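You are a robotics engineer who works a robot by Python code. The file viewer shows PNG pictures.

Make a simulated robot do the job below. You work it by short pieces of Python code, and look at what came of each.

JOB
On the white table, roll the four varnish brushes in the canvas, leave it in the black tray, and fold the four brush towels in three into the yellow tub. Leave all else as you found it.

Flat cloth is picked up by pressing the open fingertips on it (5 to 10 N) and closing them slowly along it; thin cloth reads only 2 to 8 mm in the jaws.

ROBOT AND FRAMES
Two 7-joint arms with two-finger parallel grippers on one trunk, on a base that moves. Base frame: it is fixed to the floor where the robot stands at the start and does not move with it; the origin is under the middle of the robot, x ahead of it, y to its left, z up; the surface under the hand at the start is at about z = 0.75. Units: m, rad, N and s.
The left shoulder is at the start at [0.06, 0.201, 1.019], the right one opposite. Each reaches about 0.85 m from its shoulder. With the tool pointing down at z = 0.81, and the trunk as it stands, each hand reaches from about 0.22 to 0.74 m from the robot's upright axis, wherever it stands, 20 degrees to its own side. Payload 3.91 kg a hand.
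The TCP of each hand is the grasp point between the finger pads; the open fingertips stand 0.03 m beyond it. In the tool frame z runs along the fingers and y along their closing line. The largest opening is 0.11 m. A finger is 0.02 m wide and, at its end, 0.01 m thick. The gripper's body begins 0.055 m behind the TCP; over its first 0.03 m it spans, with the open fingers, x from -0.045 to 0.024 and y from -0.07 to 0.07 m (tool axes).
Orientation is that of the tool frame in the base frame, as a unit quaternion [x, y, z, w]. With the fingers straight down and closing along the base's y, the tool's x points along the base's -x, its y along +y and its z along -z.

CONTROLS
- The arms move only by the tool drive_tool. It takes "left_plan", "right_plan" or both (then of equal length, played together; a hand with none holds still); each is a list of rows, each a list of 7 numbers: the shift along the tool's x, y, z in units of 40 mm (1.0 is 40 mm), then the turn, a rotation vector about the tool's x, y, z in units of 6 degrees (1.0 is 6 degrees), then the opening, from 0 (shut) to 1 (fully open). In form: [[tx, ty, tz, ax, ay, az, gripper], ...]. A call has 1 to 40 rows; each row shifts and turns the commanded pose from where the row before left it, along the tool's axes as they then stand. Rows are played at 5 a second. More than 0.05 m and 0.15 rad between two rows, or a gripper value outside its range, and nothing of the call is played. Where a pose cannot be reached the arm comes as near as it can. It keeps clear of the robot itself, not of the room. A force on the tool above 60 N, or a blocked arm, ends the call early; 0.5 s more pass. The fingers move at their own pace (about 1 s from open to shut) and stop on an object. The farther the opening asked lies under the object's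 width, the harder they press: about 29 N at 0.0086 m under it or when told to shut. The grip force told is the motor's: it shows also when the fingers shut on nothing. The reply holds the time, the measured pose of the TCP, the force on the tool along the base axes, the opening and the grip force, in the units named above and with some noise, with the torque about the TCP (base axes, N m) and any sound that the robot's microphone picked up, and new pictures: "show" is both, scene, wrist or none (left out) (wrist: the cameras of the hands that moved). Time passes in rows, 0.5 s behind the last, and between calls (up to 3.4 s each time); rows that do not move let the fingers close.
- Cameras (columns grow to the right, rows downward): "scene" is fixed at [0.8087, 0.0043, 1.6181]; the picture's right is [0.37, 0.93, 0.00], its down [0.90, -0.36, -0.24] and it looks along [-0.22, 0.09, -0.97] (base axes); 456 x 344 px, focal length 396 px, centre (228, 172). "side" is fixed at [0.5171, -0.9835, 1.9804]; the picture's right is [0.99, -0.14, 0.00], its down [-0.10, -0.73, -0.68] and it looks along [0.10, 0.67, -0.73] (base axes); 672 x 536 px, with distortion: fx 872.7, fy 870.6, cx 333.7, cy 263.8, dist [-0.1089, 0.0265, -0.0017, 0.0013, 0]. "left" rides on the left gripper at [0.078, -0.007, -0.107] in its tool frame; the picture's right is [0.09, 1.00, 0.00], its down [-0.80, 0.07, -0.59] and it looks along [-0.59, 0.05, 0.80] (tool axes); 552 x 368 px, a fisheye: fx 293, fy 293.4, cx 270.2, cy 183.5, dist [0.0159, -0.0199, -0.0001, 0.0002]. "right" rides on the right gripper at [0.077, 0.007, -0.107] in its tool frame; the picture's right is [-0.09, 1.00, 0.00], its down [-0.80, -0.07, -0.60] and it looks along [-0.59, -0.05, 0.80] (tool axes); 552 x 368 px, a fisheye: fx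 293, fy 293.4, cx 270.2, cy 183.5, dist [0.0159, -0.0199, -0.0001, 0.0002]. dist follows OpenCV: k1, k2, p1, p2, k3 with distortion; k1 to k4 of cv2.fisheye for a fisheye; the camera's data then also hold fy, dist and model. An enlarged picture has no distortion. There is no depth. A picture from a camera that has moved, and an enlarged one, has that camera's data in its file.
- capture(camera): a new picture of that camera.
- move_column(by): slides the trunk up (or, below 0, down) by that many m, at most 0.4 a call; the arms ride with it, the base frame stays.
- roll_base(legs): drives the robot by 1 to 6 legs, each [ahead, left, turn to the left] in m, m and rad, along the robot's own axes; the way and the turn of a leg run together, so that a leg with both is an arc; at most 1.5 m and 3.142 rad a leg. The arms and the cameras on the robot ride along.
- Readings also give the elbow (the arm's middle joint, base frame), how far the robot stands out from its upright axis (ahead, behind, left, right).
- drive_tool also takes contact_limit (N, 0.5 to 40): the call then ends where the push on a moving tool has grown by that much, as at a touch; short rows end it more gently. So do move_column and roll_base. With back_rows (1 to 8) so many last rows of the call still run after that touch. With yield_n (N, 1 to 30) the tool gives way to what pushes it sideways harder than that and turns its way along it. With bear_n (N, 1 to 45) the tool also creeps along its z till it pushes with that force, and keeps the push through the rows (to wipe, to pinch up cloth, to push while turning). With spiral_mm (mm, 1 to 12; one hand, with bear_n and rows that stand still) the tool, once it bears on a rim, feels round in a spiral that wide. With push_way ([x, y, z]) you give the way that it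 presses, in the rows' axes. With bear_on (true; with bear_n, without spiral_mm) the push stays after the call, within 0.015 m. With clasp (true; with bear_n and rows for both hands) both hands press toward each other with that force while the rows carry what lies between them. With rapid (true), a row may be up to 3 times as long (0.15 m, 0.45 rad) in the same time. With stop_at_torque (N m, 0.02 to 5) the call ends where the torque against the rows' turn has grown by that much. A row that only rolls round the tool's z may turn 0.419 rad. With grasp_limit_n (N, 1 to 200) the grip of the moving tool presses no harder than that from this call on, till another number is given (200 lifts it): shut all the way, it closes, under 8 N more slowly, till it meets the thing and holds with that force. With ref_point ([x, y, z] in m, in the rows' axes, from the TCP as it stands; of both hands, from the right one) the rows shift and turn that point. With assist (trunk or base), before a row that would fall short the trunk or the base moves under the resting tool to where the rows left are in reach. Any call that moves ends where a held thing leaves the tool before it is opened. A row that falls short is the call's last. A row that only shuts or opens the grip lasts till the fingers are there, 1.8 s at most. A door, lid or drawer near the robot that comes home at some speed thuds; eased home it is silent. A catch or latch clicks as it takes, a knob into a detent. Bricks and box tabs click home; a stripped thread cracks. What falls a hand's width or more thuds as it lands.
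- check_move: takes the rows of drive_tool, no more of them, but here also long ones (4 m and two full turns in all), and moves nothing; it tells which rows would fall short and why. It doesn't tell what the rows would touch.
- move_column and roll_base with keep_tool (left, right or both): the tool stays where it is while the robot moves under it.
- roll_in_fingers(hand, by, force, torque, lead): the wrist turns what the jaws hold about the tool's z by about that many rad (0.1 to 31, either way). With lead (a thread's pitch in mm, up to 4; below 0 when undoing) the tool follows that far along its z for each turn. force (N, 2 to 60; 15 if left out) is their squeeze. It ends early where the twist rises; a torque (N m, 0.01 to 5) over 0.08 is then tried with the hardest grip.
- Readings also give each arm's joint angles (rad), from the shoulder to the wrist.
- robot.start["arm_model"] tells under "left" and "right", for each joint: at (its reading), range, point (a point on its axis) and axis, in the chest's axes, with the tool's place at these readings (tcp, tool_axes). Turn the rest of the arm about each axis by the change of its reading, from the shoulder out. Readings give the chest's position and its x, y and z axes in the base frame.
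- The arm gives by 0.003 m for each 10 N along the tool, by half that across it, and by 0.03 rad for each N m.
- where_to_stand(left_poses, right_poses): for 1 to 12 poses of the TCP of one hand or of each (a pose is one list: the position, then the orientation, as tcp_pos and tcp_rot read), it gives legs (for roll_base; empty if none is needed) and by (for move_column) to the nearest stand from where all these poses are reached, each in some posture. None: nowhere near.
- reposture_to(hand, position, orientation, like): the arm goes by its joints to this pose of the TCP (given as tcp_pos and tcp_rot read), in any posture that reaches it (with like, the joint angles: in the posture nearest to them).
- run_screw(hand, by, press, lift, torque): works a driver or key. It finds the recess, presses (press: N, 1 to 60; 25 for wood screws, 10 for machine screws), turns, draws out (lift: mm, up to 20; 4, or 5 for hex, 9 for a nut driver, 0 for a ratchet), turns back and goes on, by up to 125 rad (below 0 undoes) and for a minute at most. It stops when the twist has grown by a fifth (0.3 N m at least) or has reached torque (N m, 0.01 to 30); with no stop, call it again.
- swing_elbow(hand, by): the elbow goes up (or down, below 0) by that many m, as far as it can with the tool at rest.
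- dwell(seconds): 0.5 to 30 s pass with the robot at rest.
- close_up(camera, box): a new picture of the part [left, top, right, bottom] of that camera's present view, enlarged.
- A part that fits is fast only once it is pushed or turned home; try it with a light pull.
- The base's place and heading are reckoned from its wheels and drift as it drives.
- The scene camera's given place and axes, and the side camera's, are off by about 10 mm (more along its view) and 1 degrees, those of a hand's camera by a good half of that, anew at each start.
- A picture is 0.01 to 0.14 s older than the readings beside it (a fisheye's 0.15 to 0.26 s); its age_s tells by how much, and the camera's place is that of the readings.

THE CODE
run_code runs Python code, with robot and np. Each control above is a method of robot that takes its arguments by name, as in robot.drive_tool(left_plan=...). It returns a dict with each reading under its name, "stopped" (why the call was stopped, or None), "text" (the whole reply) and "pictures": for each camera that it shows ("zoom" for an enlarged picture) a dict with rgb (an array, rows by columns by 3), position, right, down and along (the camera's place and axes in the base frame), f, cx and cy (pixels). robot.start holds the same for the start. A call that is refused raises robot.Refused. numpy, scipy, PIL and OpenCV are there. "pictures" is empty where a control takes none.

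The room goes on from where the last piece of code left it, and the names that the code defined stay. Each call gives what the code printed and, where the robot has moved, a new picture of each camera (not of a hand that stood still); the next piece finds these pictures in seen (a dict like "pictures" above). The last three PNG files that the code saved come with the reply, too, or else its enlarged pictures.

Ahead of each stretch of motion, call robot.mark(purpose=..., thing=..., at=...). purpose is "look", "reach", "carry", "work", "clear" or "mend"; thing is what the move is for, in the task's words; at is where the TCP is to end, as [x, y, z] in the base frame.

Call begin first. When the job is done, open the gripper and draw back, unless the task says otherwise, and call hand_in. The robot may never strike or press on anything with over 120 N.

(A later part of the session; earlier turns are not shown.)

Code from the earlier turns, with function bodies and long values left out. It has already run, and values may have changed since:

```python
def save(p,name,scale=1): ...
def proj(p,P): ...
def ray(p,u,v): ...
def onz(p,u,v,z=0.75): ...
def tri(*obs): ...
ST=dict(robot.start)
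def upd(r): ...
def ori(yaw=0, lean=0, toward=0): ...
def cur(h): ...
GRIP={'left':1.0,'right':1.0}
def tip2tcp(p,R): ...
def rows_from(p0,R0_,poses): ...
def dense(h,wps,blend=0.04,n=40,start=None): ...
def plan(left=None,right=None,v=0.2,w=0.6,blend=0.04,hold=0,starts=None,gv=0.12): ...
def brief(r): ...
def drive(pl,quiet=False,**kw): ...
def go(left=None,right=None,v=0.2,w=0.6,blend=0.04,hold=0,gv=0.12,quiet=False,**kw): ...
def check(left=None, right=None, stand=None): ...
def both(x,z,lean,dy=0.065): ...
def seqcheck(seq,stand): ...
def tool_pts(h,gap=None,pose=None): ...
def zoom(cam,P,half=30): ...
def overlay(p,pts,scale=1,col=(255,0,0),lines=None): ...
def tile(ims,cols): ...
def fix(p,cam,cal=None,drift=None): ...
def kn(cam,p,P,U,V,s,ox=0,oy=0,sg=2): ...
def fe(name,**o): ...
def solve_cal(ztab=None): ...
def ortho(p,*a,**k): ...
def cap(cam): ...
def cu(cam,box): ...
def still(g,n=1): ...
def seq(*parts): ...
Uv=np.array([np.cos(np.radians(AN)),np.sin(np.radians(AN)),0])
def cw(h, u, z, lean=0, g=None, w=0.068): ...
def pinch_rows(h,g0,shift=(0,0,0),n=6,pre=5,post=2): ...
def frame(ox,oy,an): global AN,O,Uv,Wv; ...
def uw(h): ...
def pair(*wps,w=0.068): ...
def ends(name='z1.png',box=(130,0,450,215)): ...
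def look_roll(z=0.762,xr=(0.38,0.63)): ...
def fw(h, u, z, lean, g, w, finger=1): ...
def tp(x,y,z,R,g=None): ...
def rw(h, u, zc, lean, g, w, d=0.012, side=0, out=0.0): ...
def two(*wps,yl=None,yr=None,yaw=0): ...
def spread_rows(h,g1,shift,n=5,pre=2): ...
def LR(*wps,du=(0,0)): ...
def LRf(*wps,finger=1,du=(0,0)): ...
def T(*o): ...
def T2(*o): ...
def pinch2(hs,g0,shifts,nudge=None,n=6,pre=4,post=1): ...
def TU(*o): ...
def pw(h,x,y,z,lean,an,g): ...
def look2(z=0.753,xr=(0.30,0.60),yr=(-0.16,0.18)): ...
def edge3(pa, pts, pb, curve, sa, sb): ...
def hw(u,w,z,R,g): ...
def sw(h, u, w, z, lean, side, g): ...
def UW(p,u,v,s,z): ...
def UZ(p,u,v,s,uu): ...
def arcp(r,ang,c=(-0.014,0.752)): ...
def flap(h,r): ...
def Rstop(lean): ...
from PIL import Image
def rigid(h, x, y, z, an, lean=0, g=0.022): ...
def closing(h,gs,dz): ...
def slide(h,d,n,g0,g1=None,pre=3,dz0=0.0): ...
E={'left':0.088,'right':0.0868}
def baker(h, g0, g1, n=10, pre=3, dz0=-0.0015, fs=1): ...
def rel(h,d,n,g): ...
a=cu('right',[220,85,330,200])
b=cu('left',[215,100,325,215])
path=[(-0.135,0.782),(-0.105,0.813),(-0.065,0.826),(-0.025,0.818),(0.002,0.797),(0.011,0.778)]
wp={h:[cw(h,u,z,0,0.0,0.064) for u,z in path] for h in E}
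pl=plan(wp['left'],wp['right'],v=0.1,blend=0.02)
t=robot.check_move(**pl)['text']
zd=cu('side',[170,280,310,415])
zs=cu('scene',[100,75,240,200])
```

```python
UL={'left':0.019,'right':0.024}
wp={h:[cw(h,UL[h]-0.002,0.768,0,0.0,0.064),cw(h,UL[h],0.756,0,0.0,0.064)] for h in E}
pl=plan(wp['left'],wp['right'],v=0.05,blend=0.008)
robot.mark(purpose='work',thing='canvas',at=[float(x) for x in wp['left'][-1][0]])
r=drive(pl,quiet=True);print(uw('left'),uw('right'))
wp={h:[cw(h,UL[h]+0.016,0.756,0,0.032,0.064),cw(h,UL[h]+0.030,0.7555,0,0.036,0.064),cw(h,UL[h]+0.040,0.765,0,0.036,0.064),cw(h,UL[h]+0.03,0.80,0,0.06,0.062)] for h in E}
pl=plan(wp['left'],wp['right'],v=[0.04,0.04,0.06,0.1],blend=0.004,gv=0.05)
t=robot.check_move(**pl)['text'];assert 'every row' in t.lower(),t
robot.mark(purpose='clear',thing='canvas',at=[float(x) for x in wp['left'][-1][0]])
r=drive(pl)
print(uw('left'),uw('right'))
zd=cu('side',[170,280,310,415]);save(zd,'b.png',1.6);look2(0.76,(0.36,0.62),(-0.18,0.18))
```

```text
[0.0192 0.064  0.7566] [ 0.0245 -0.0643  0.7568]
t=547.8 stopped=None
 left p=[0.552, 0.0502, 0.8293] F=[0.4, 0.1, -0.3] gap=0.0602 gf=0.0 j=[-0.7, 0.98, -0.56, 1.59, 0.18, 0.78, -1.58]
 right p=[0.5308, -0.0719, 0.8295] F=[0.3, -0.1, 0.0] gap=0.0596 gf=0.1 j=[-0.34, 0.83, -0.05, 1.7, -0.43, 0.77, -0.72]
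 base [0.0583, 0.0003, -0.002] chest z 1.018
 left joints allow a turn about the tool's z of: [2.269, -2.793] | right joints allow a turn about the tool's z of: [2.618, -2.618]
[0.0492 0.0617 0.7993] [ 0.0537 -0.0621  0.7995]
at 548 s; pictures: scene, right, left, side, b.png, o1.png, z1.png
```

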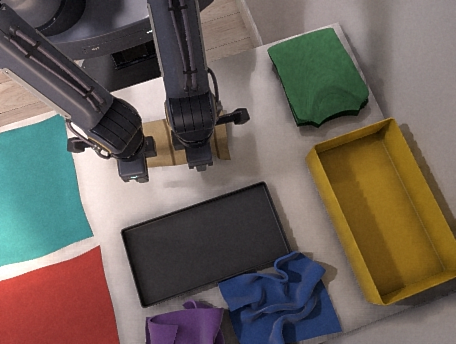

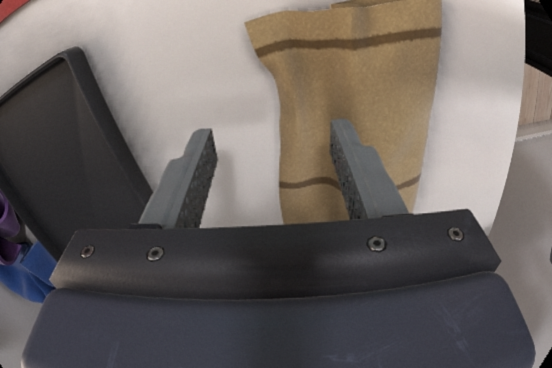

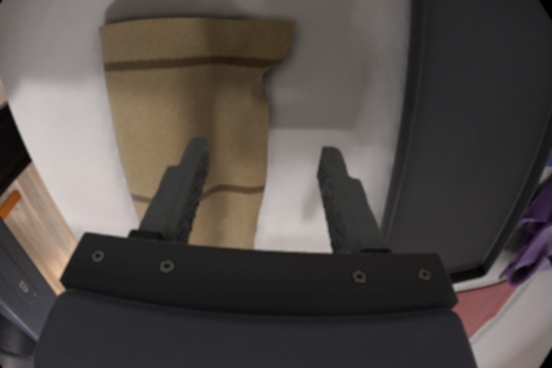

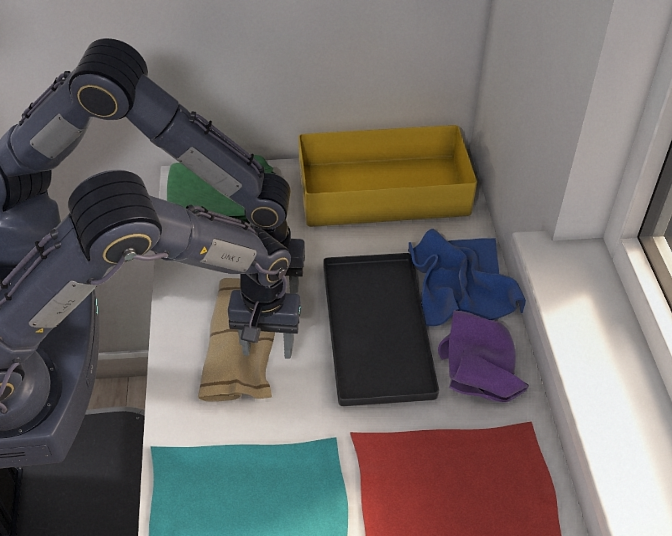

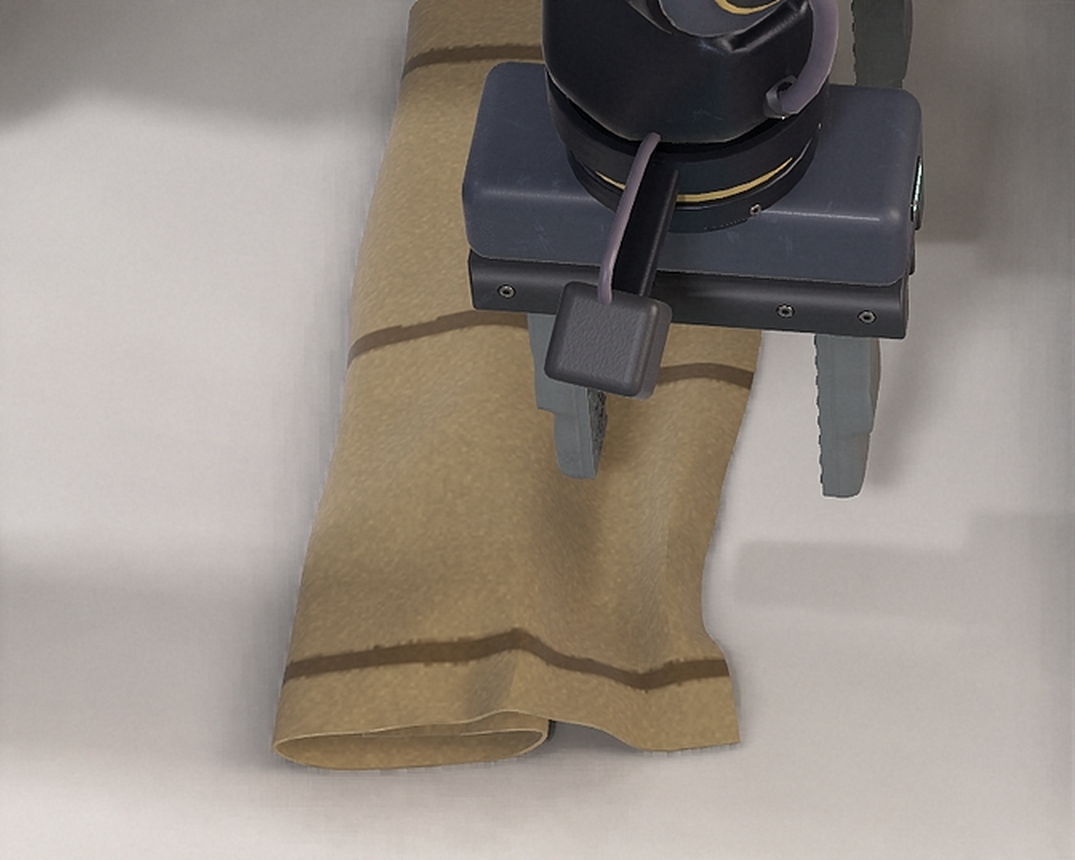

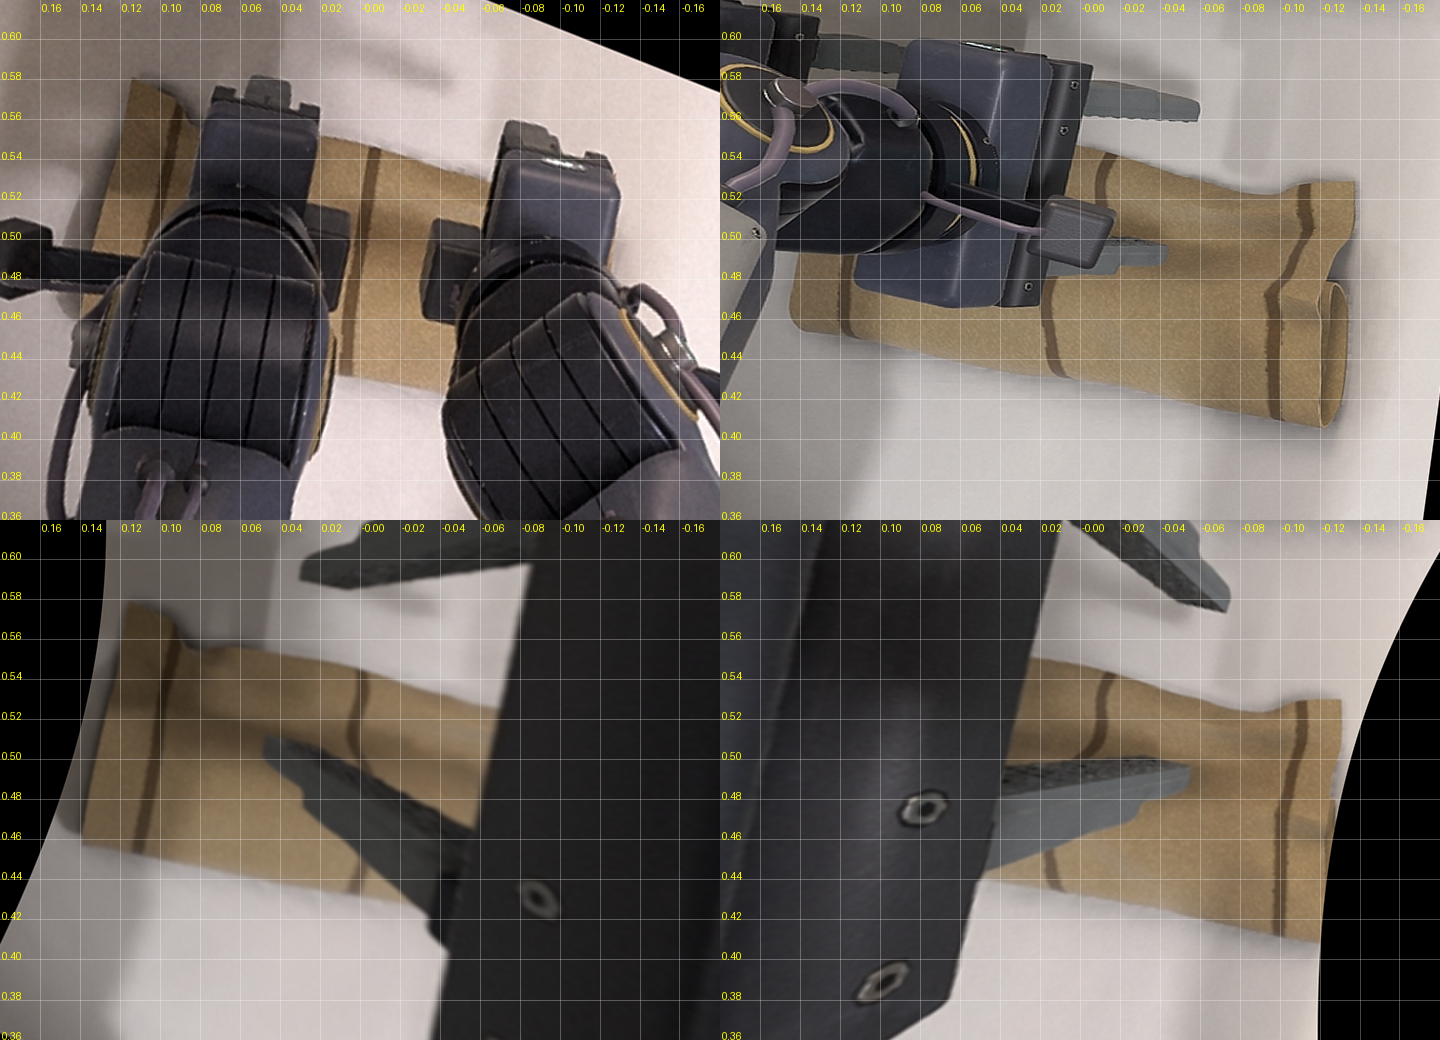

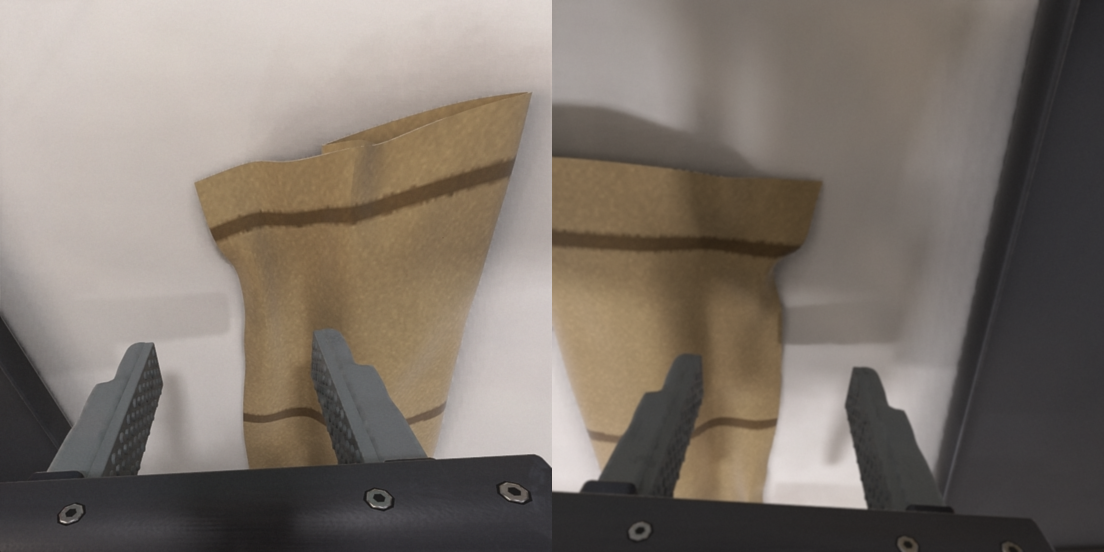

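```python
wp={h:[cw(h,-0.020,0.797,0,0.086,0.059),cw(h,-0.0225,0.7548,0,0.086,0.058)] for h in E}
pl=plan(wp['left'],wp['right'],v=[0.15,0.07],blend=0.012)
t=robot.check_move(**pl)['text'];assert 'every row' in t.lower(),t
robot.mark(purpose='work',thing='canvas roll',at=[float(x) for x in wp['left'][-1][0]])
r=drive(pl,quiet=True);print(uw('left'),uw('right'),ST['left_contact_force'],ST['right_contact_force'])
wp={h:[cw(h,-0.018,0.7545,0,0.058,0.058),cw(h,-0.010,0.7545,0,0.038,0.058)] for h in E}
r=drive(plan(wp['left'],wp['right'],v=0.02,gv=0.025,hold=1,blend=0.001))
print(uw('left'),uw('right'))
zd=cu('side',[170,280,310,415]);save(zd,'b.png',1.6);ends()
```

```text
[-0.0224  0.0582  0.7554] [-0.0225 -0.0584  0.7556] [-0.1, 0.4, 0.2] [0.3, -0.2, 0.2]
t=552.3 stopped=None
 left p=[0.4995, 0.0586, 0.7856] F=[13.7, 0.1, 0.7] gap=0.0522 gf=28.2 j=[-0.73, 0.99, -0.54, 1.83, 0.22, 0.52, -1.6]
 right p=[0.4759, -0.0544, 0.7856] F=[13.5, -1.0, 1.7] gap=0.0550 gf=28.2 j=[-0.44, 0.88, -0.12, 1.9, -0.5, 0.52, -0.55]
 base [0.0585, 0.0003, -0.002] chest z 1.019
 left joints allow a turn about the tool's z of: [2.443, -2.618] | right joints allow a turn about the tool's z of: [2.618, -2.793]
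[-0.0032  0.0592  0.7556] [-0.0029 -0.056   0.7556]
at 553 s; pictures: scene, right, left, side, b.png, z1.png
```

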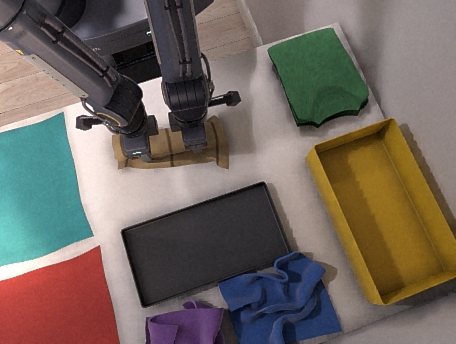

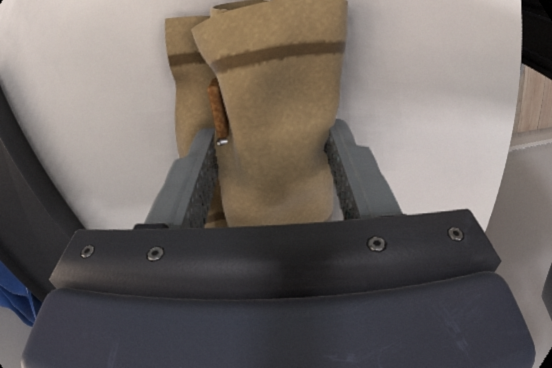

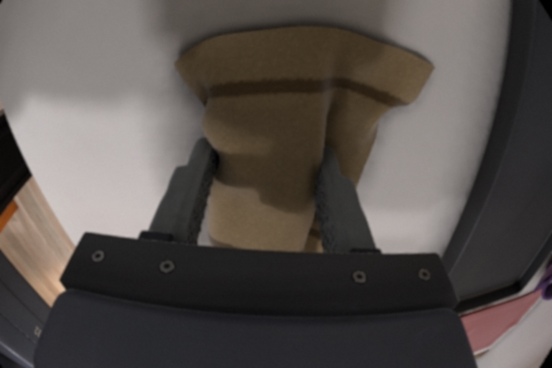

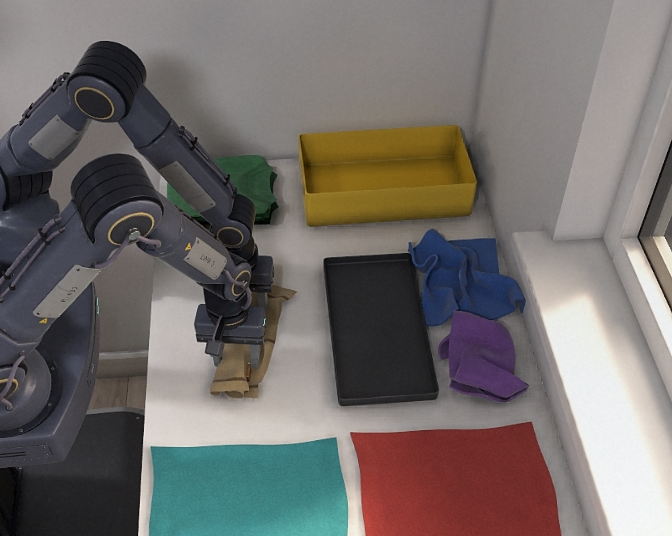

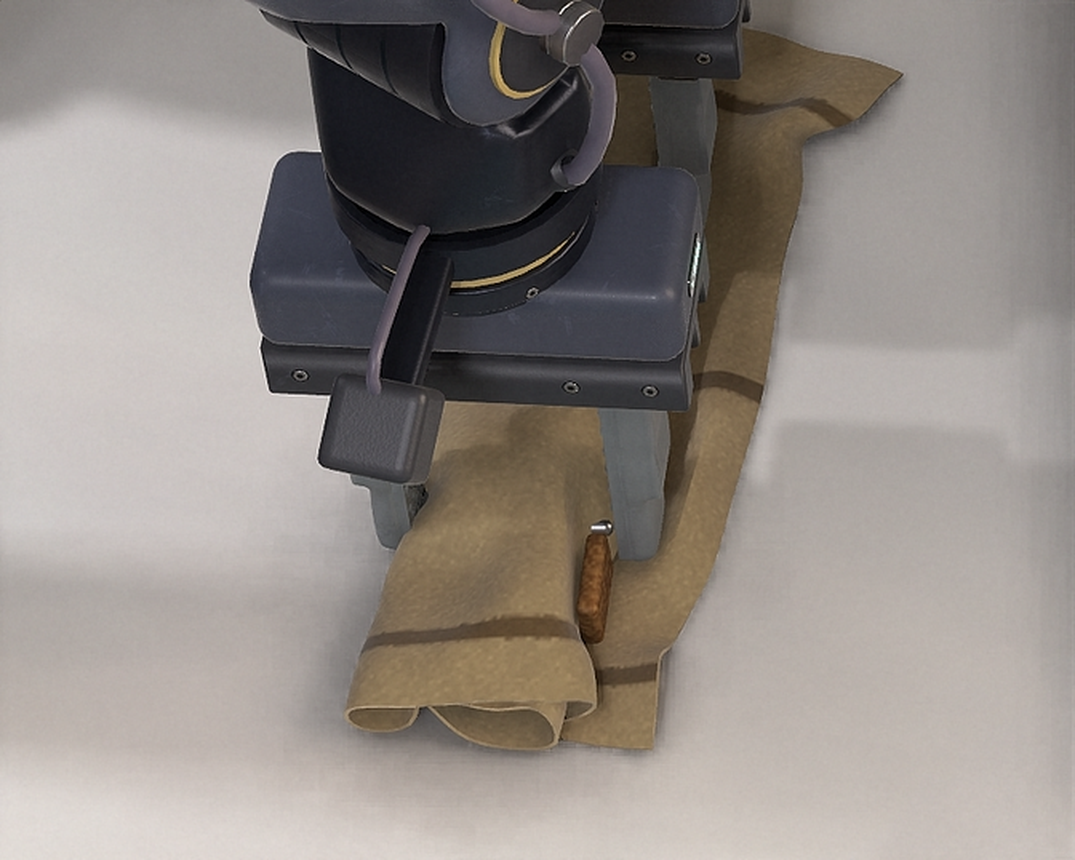

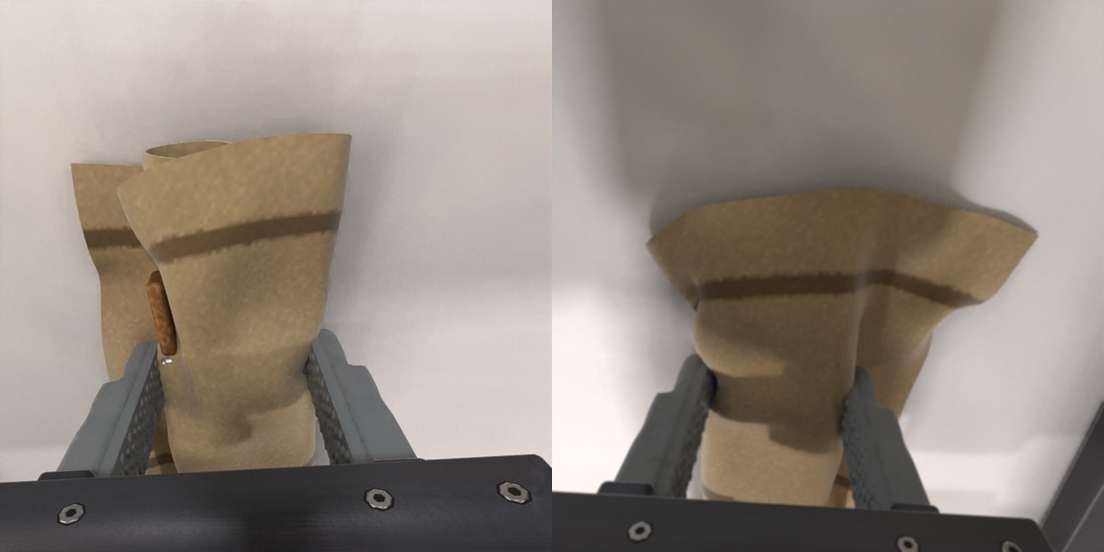

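```python
a=cu('right',[180,50,300,190]);save(a,'a.png',1.5)
robot.mark(purpose='mend',thing='canvas roll',at=[float(x) for x in cur('left')[0]])
pl={h+'_plan':still(0.047,1)+still(0.054,1)+still(0.060,1)+still(0.066,1)+still(0.072,1) for h in E}
r=drive(pl)
print(uw('left'),uw('right'))
zd=cu('side',[170,280,310,415]);save(zd,'b.png',1.6);ends()
```

```text
t=559.1 stopped=None
 left p=[0.4998, 0.0589, 0.7854] F=[0.0, 0.1, 0.0] gap=0.0716 gf=0.0 j=[-0.73, 0.99, -0.54, 1.82, 0.22, 0.52, -1.59]
 right p=[0.4756, -0.0541, 0.7863] F=[0.2, -0.1, 0.0] gap=0.0720 gf=0.0 j=[-0.45, 0.88, -0.12, 1.9, -0.5, 0.52, -0.55]
 base [0.0583, 0.0003, -0.002] chest z 1.019
 left joints allow a turn about the tool's z of: [2.443, -2.618] | right joints allow a turn about the tool's z of: [2.618, -2.793]
[-0.0028  0.0596  0.7554] [-0.0031 -0.0559  0.7563]
at 559 s; pictures: scene, right, left, side, a.png, b.png, z1.png
```

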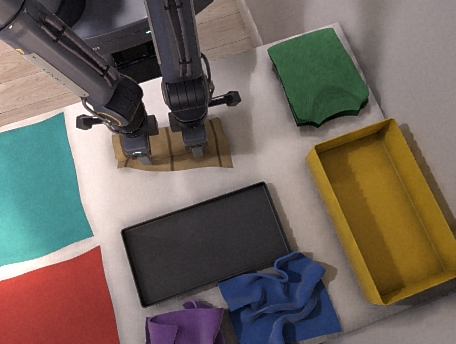

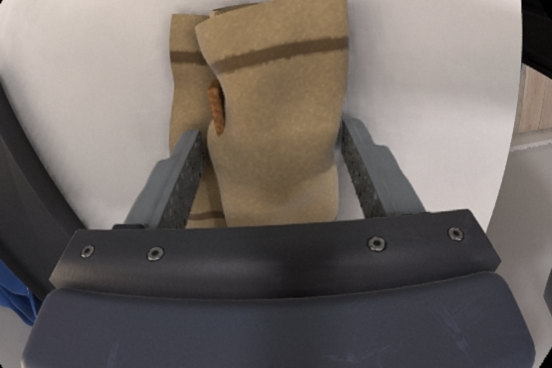

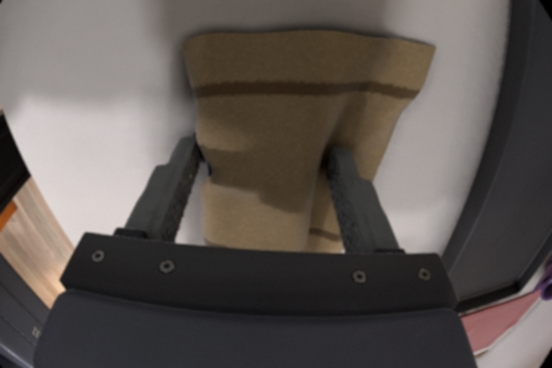

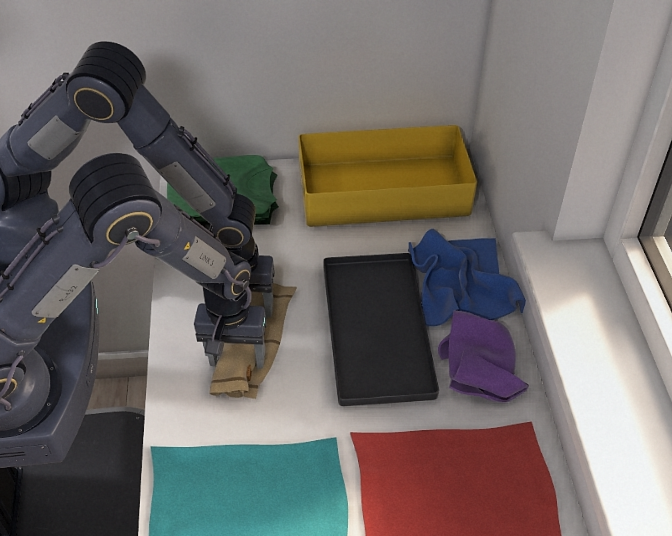

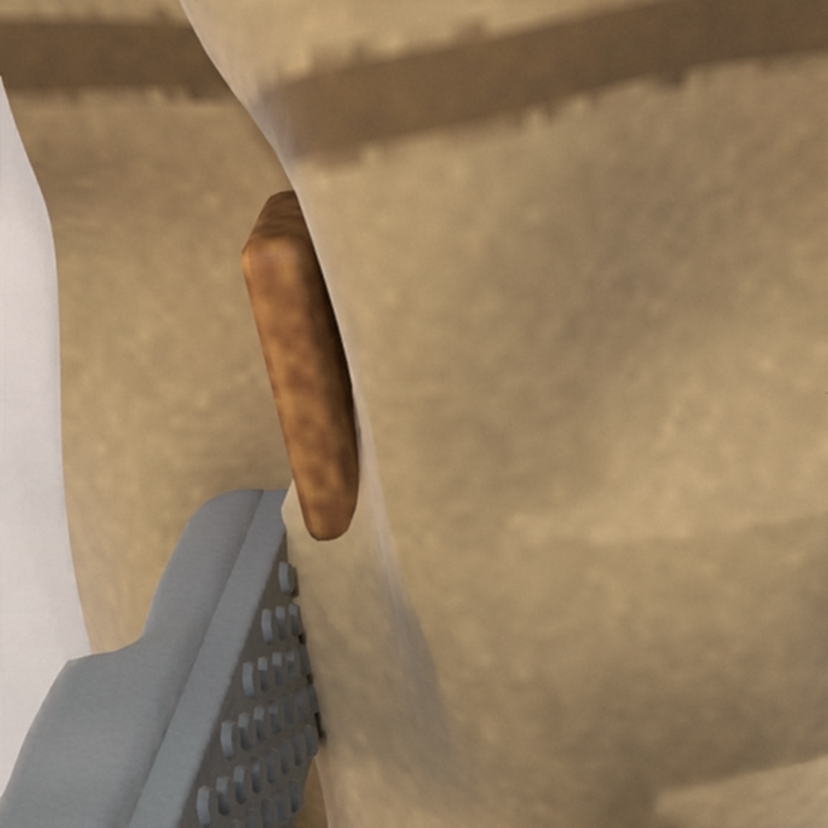

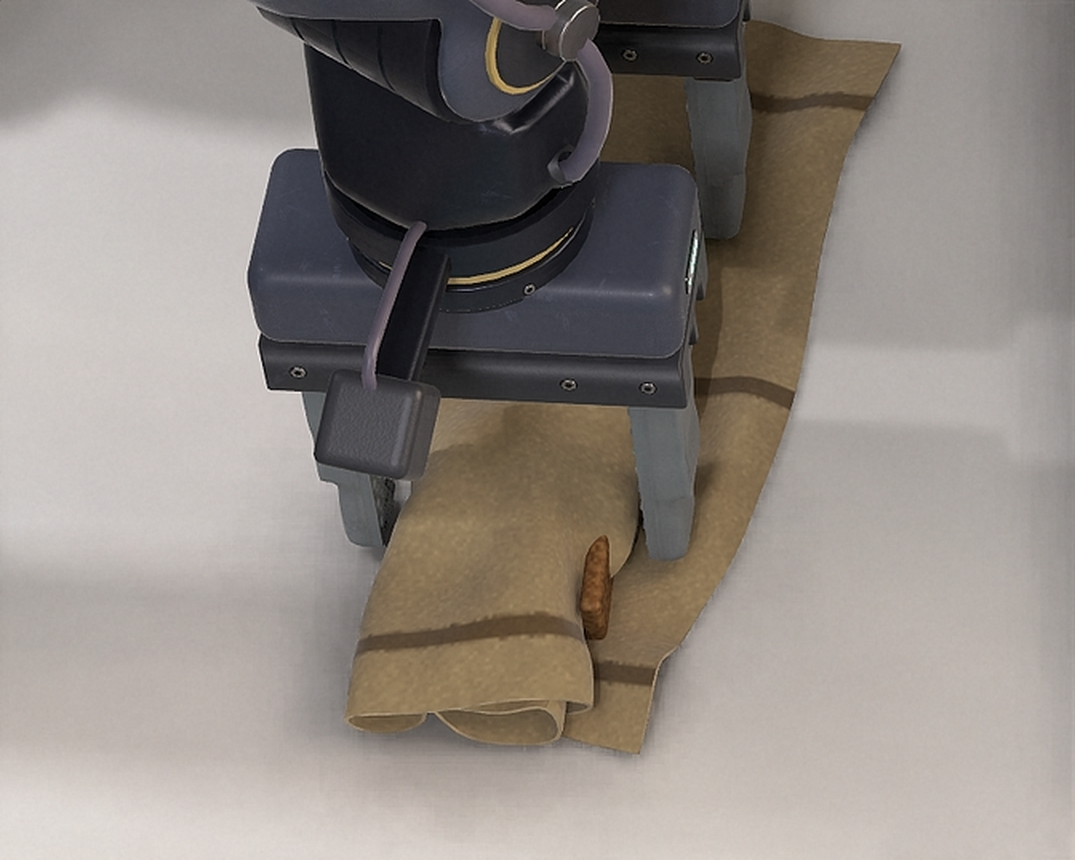

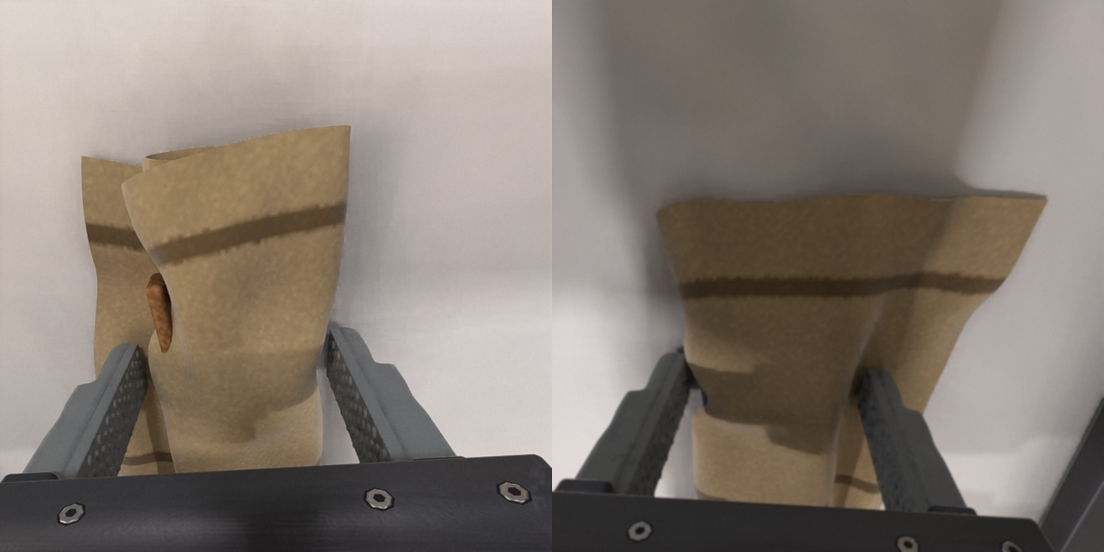

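```python
a=cu('left',[165,95,265,215]);b=cu('right',[170,50,290,190])
tile([Image.fromarray(b['rgb']),Image.fromarray(a['rgb'])],2).resize((1500,750)).save('c.png')
zs=cu('scene',[105,105,245,195]);save(zs,'a.png',2.2)
zd=cu('side',[200,350,280,410]);save(zd,'b.png',1.6)
```

```text
at 559 s; pictures: c.png, a.png, b.png
```

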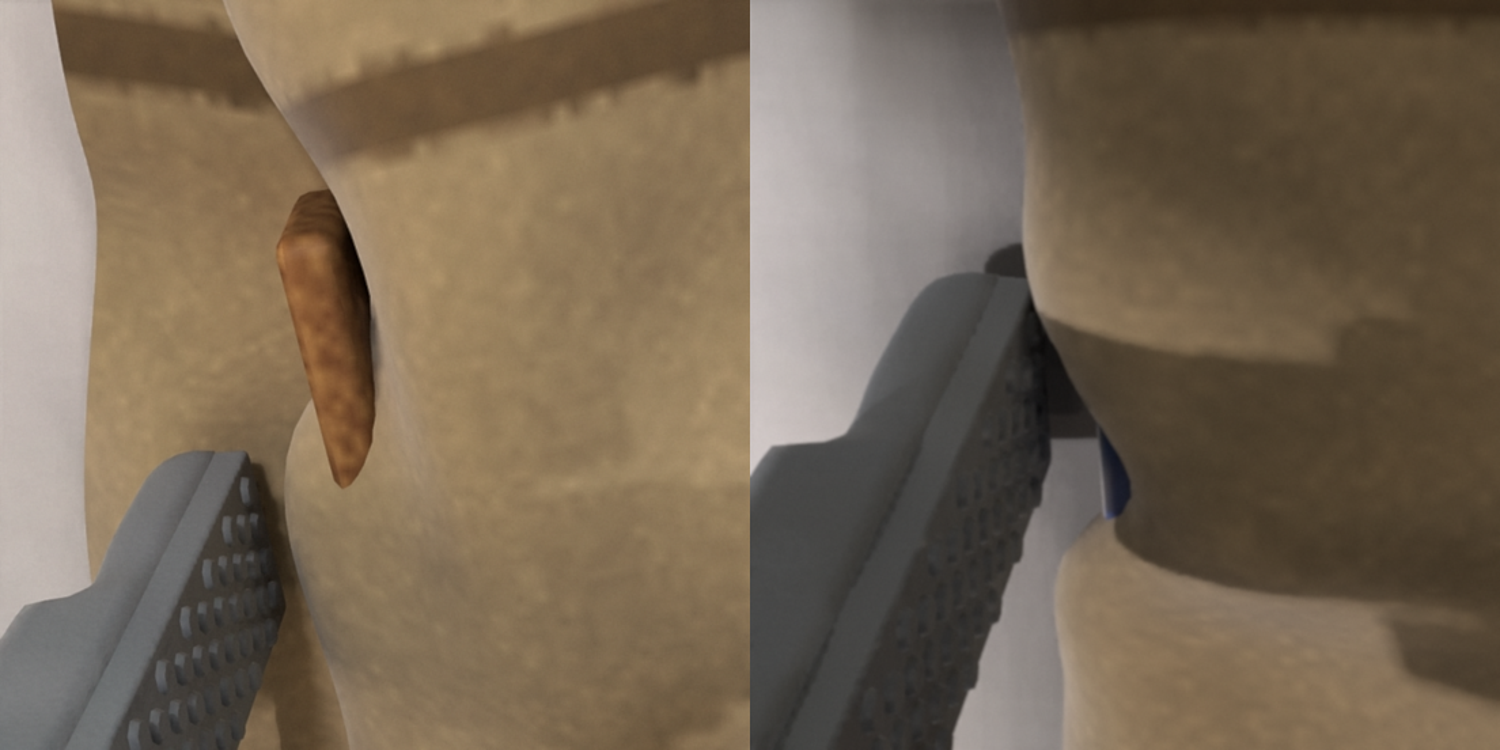

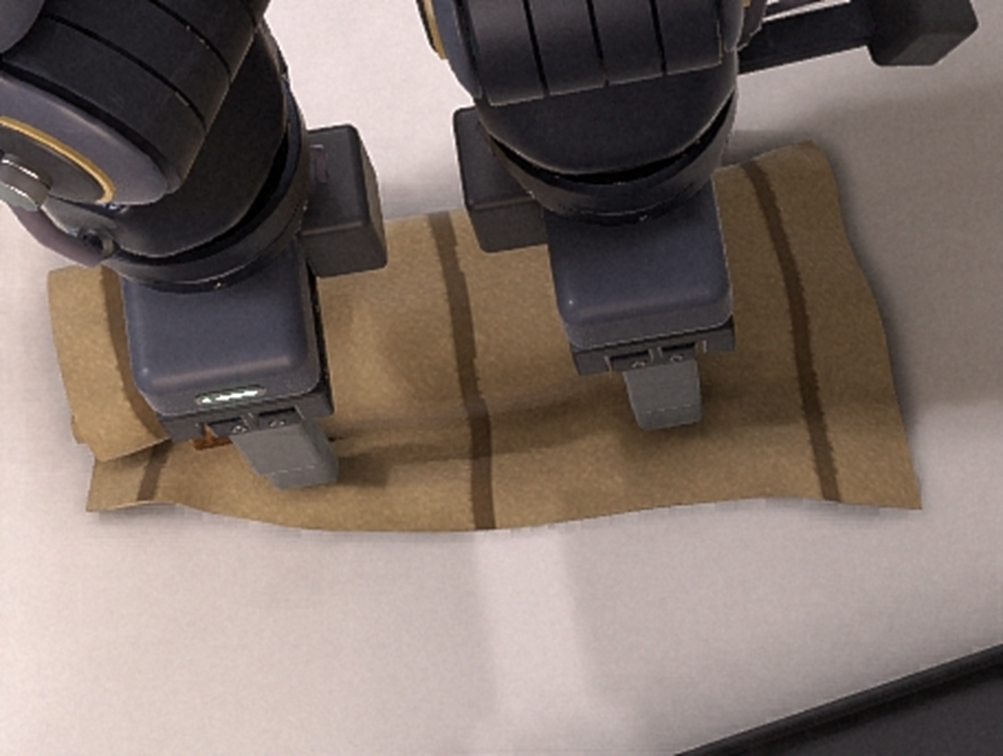

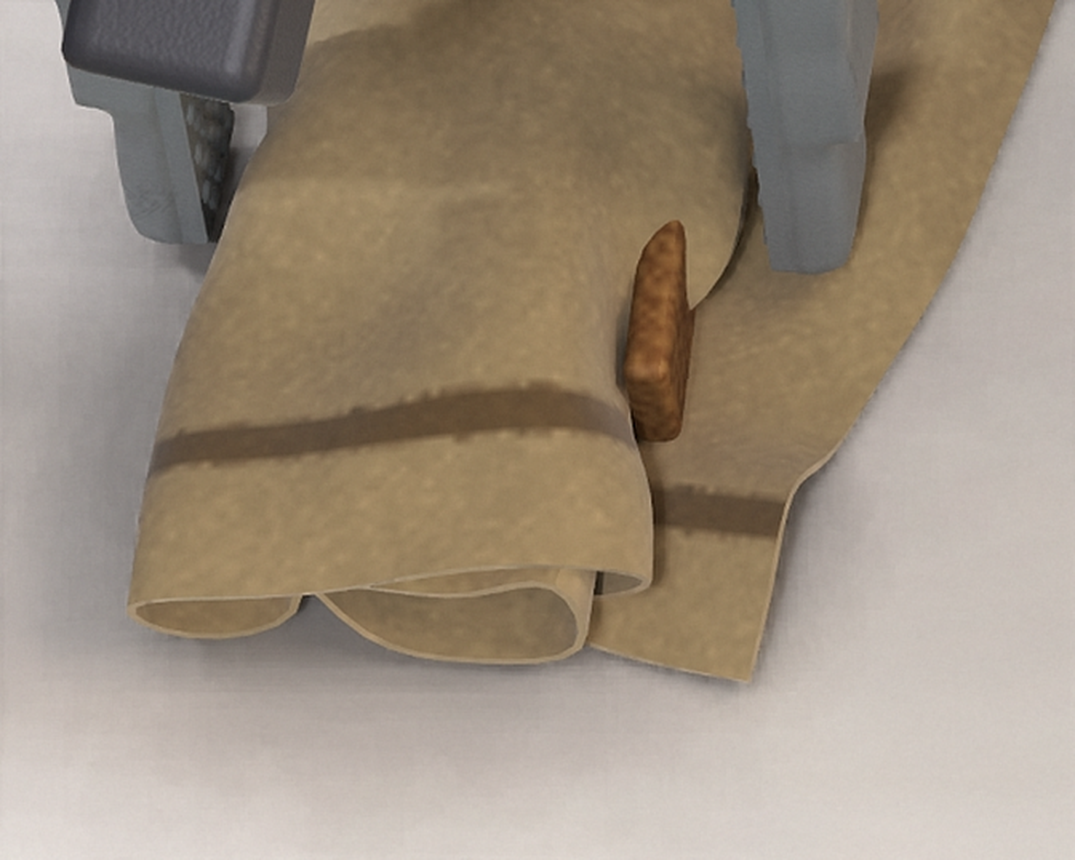

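```python
UC={'left':0.050,'right':0.0435}
wp={h:[cw(h,-0.003,0.79,0,0.074,0.059),cw(h,UC[h]-0.01,0.792,2,0.02,0.060),cw(h,UC[h],0.780,3,0.0,0.060),cw(h,UC[h],0.7545,3,0.0,0.060)] for h in E}
pl=plan(wp['left'],wp['right'],v=[0.08,0.12,0.06,0.05],blend=0.006,gv=0.08)
t=robot.check_move(**pl)['text'];assert 'every row' in t.lower(),t
robot.mark(purpose='mend',thing='canvas roll',at=[float(x) for x in wp['left'][-1][0]])
r=drive(pl,quiet=True);print(uw('left'),uw('right'),ST['left_contact_force'],ST['right_contact_force'],ST['left_finger_gap'],ST['right_finger_gap'])
r=drive({'left_plan':baker('left',0.0,0.028,n=8),'right_plan':baker('right',0.0,0.026,n=8)},bear_n=3.0)
print(uw('left'),uw('right'))
zd=cu('side',[170,280,310,415]);save(zd,'b.png',1.6);look2(0.76,(0.38,0.62),(-0.18,0.18))
```

```text
[0.0424 0.059  0.7524] [ 0.0368 -0.0621  0.7522] [0.1, 0.1, 1.9] [-0.3, -1.1, 5.6] 0.0 0.0
t=564.5 stopped=None
 left p=[0.5325, 0.0515, 0.7828] F=[0.6, 0.4, 2.1] gap=0.0274 gf=0.0 j=[-0.66, 1.07, -0.52, 1.6, 0.2, 0.74, -1.59]
 right p=[0.5042, -0.0659, 0.7833] F=[0.9, -0.4, 1.9] gap=0.0252 gf=0.0 j=[-0.31, 0.93, -0.04, 1.74, -0.43, 0.7, -0.7]
 base [0.0583, 0.0003, -0.002] chest z 1.019
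 left joints allow a turn about the tool's z of: [2.269, -2.618] | right joints allow a turn about the tool's z of: [2.618, -2.793]
[0.0278 0.0591 0.7529] [ 0.0243 -0.0619  0.7534]
at 565 s; pictures: scene, right, left, side, b.png, o1.png, z1.png
```

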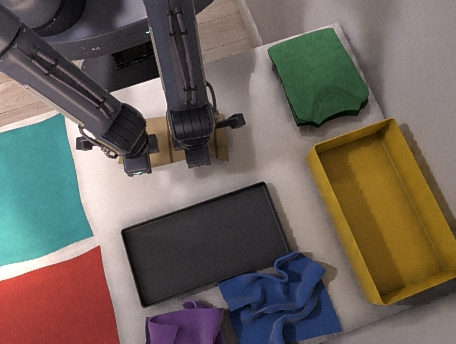

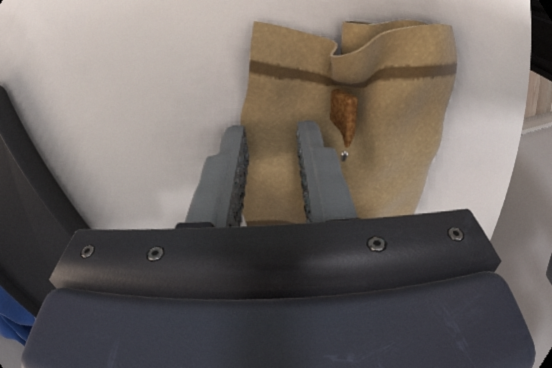

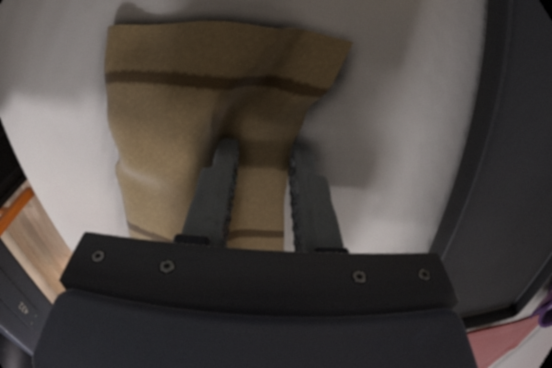

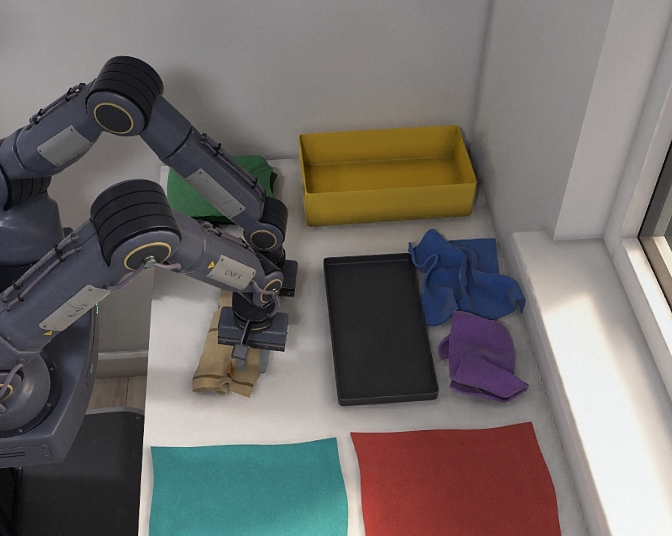

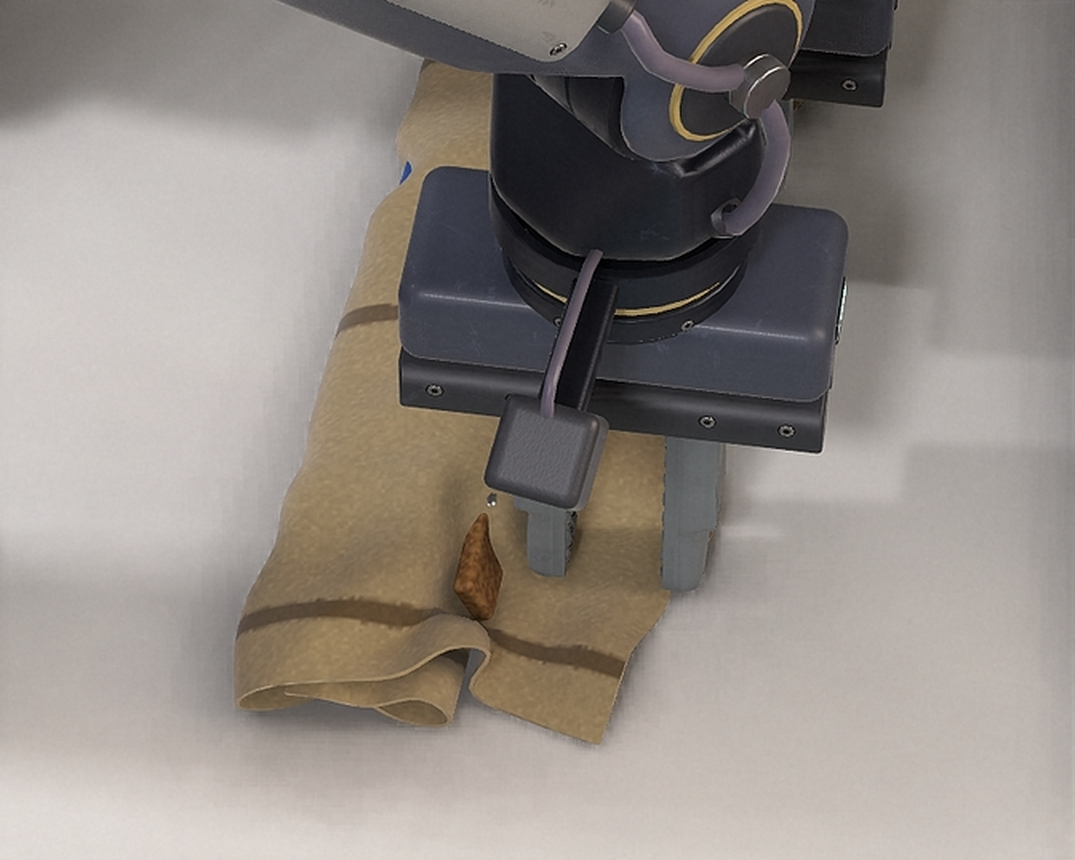

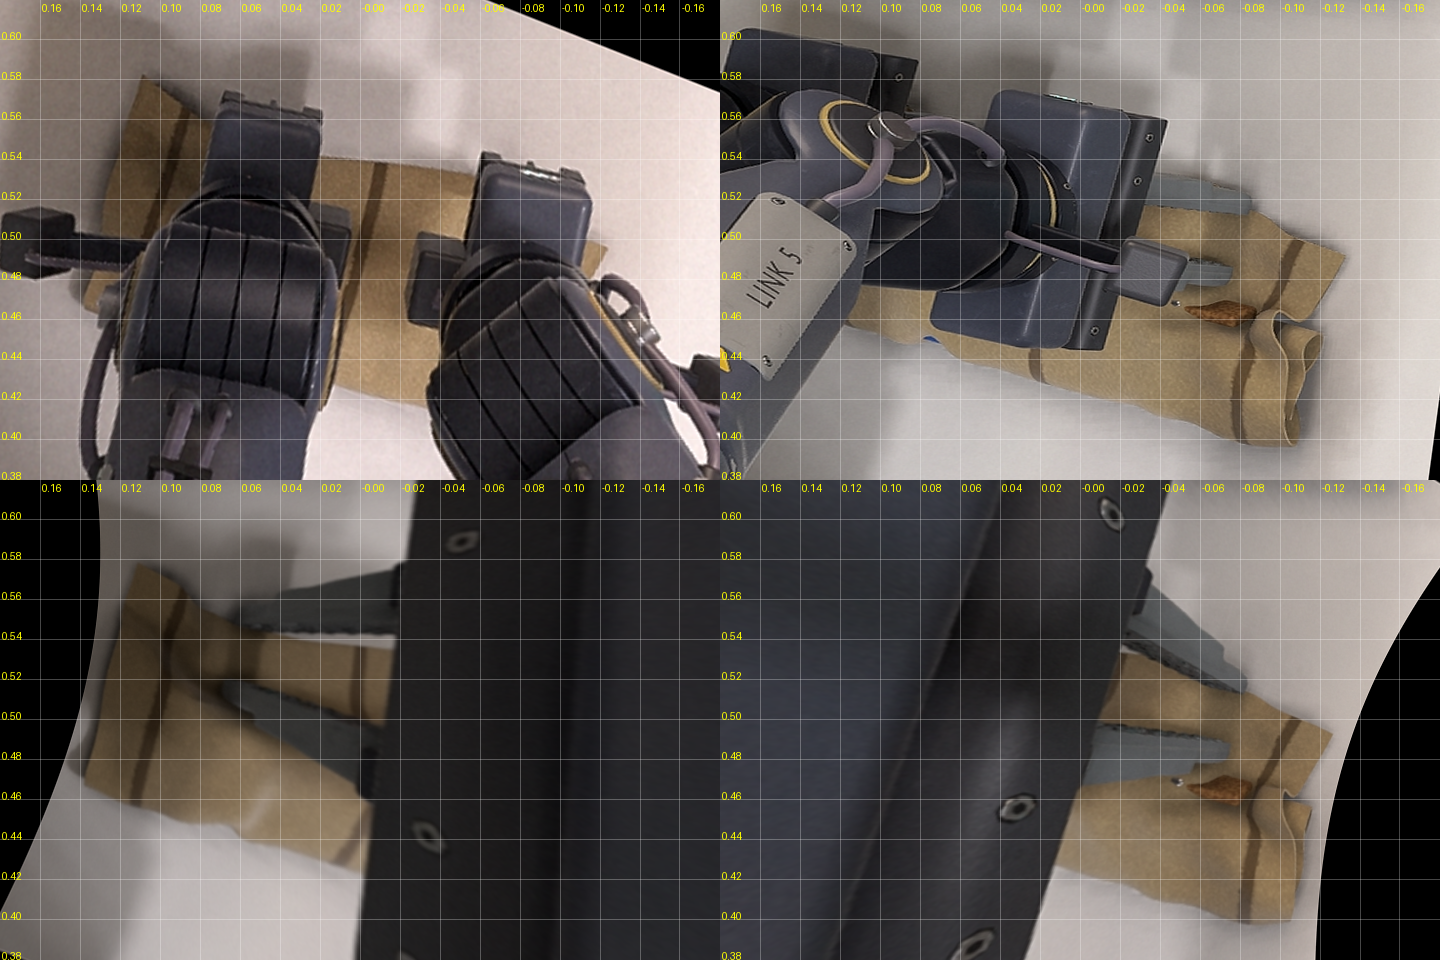

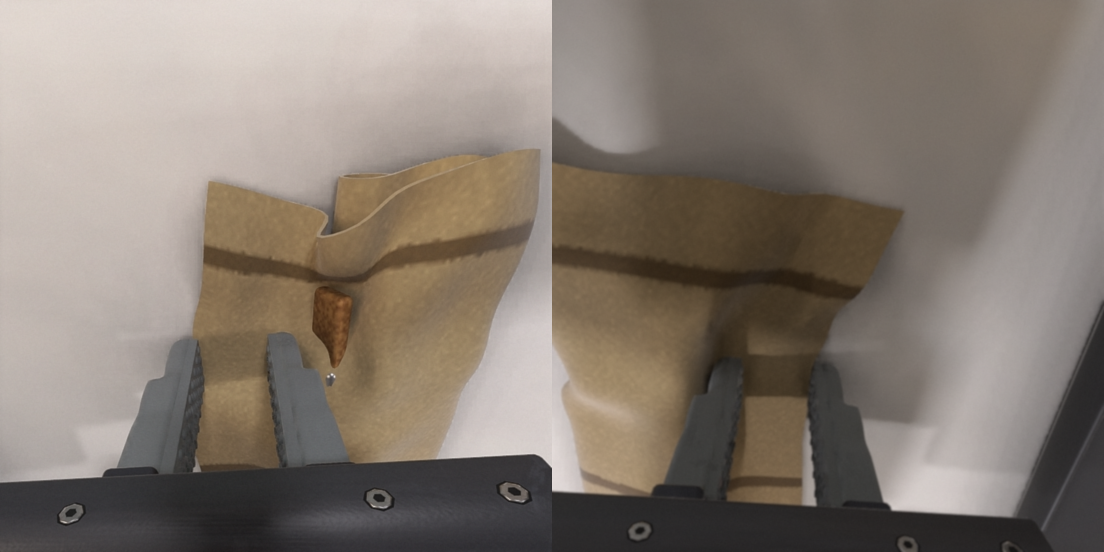

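```python
wp={'left':[cw('left',0.0275,0.7555,0,0.0274,0.059)],'right':[cw('right',0.0245,0.7555,0,0.0274,0.062)]}
robot.mark(purpose='mend',thing='canvas',at=[float(x) for x in wp['left'][-1][0]-0.014*Uv])
r=drive(plan(wp['left'],wp['right'],v=0.05),quiet=True);print(uw('left'),uw('right'))
r=drive(pinch2(('left','right'),0.0274,{h:-0.0137*Uv for h in E},pre=3,post=2),bear_n=7.5)
GRIP.update(left=0,right=0)
print(uw('left'),uw('right'))
ends()
```

```text
[0.0275 0.0586 0.7546] [ 0.0237 -0.0618  0.7542]
t=567.9 stopped=None
 left p=[0.518, 0.0541, 0.7814] F=[1.6, 0.0, 6.7] gap=0.0024 gf=19.0 j=[-0.68, 1.03, -0.52, 1.72, 0.2, 0.6, -1.59]
 right p=[0.4891, -0.0623, 0.7814] F=[2.4, -1.4, 8.8] gap=0.0024 gf=29.0 j=[-0.39, 0.9, -0.1, 1.84, -0.49, 0.56, -0.6]
 base [0.0583, 0.0003, -0.002] chest z 1.019
 left joints allow a turn about the tool's z of: [2.269, -2.618] | right joints allow a turn about the tool's z of: [2.793, -2.793]
[0.0151 0.0584 0.7514] [ 0.0113 -0.0612  0.7514]
at 568 s; pictures: scene, right, left, side, z1.png
```

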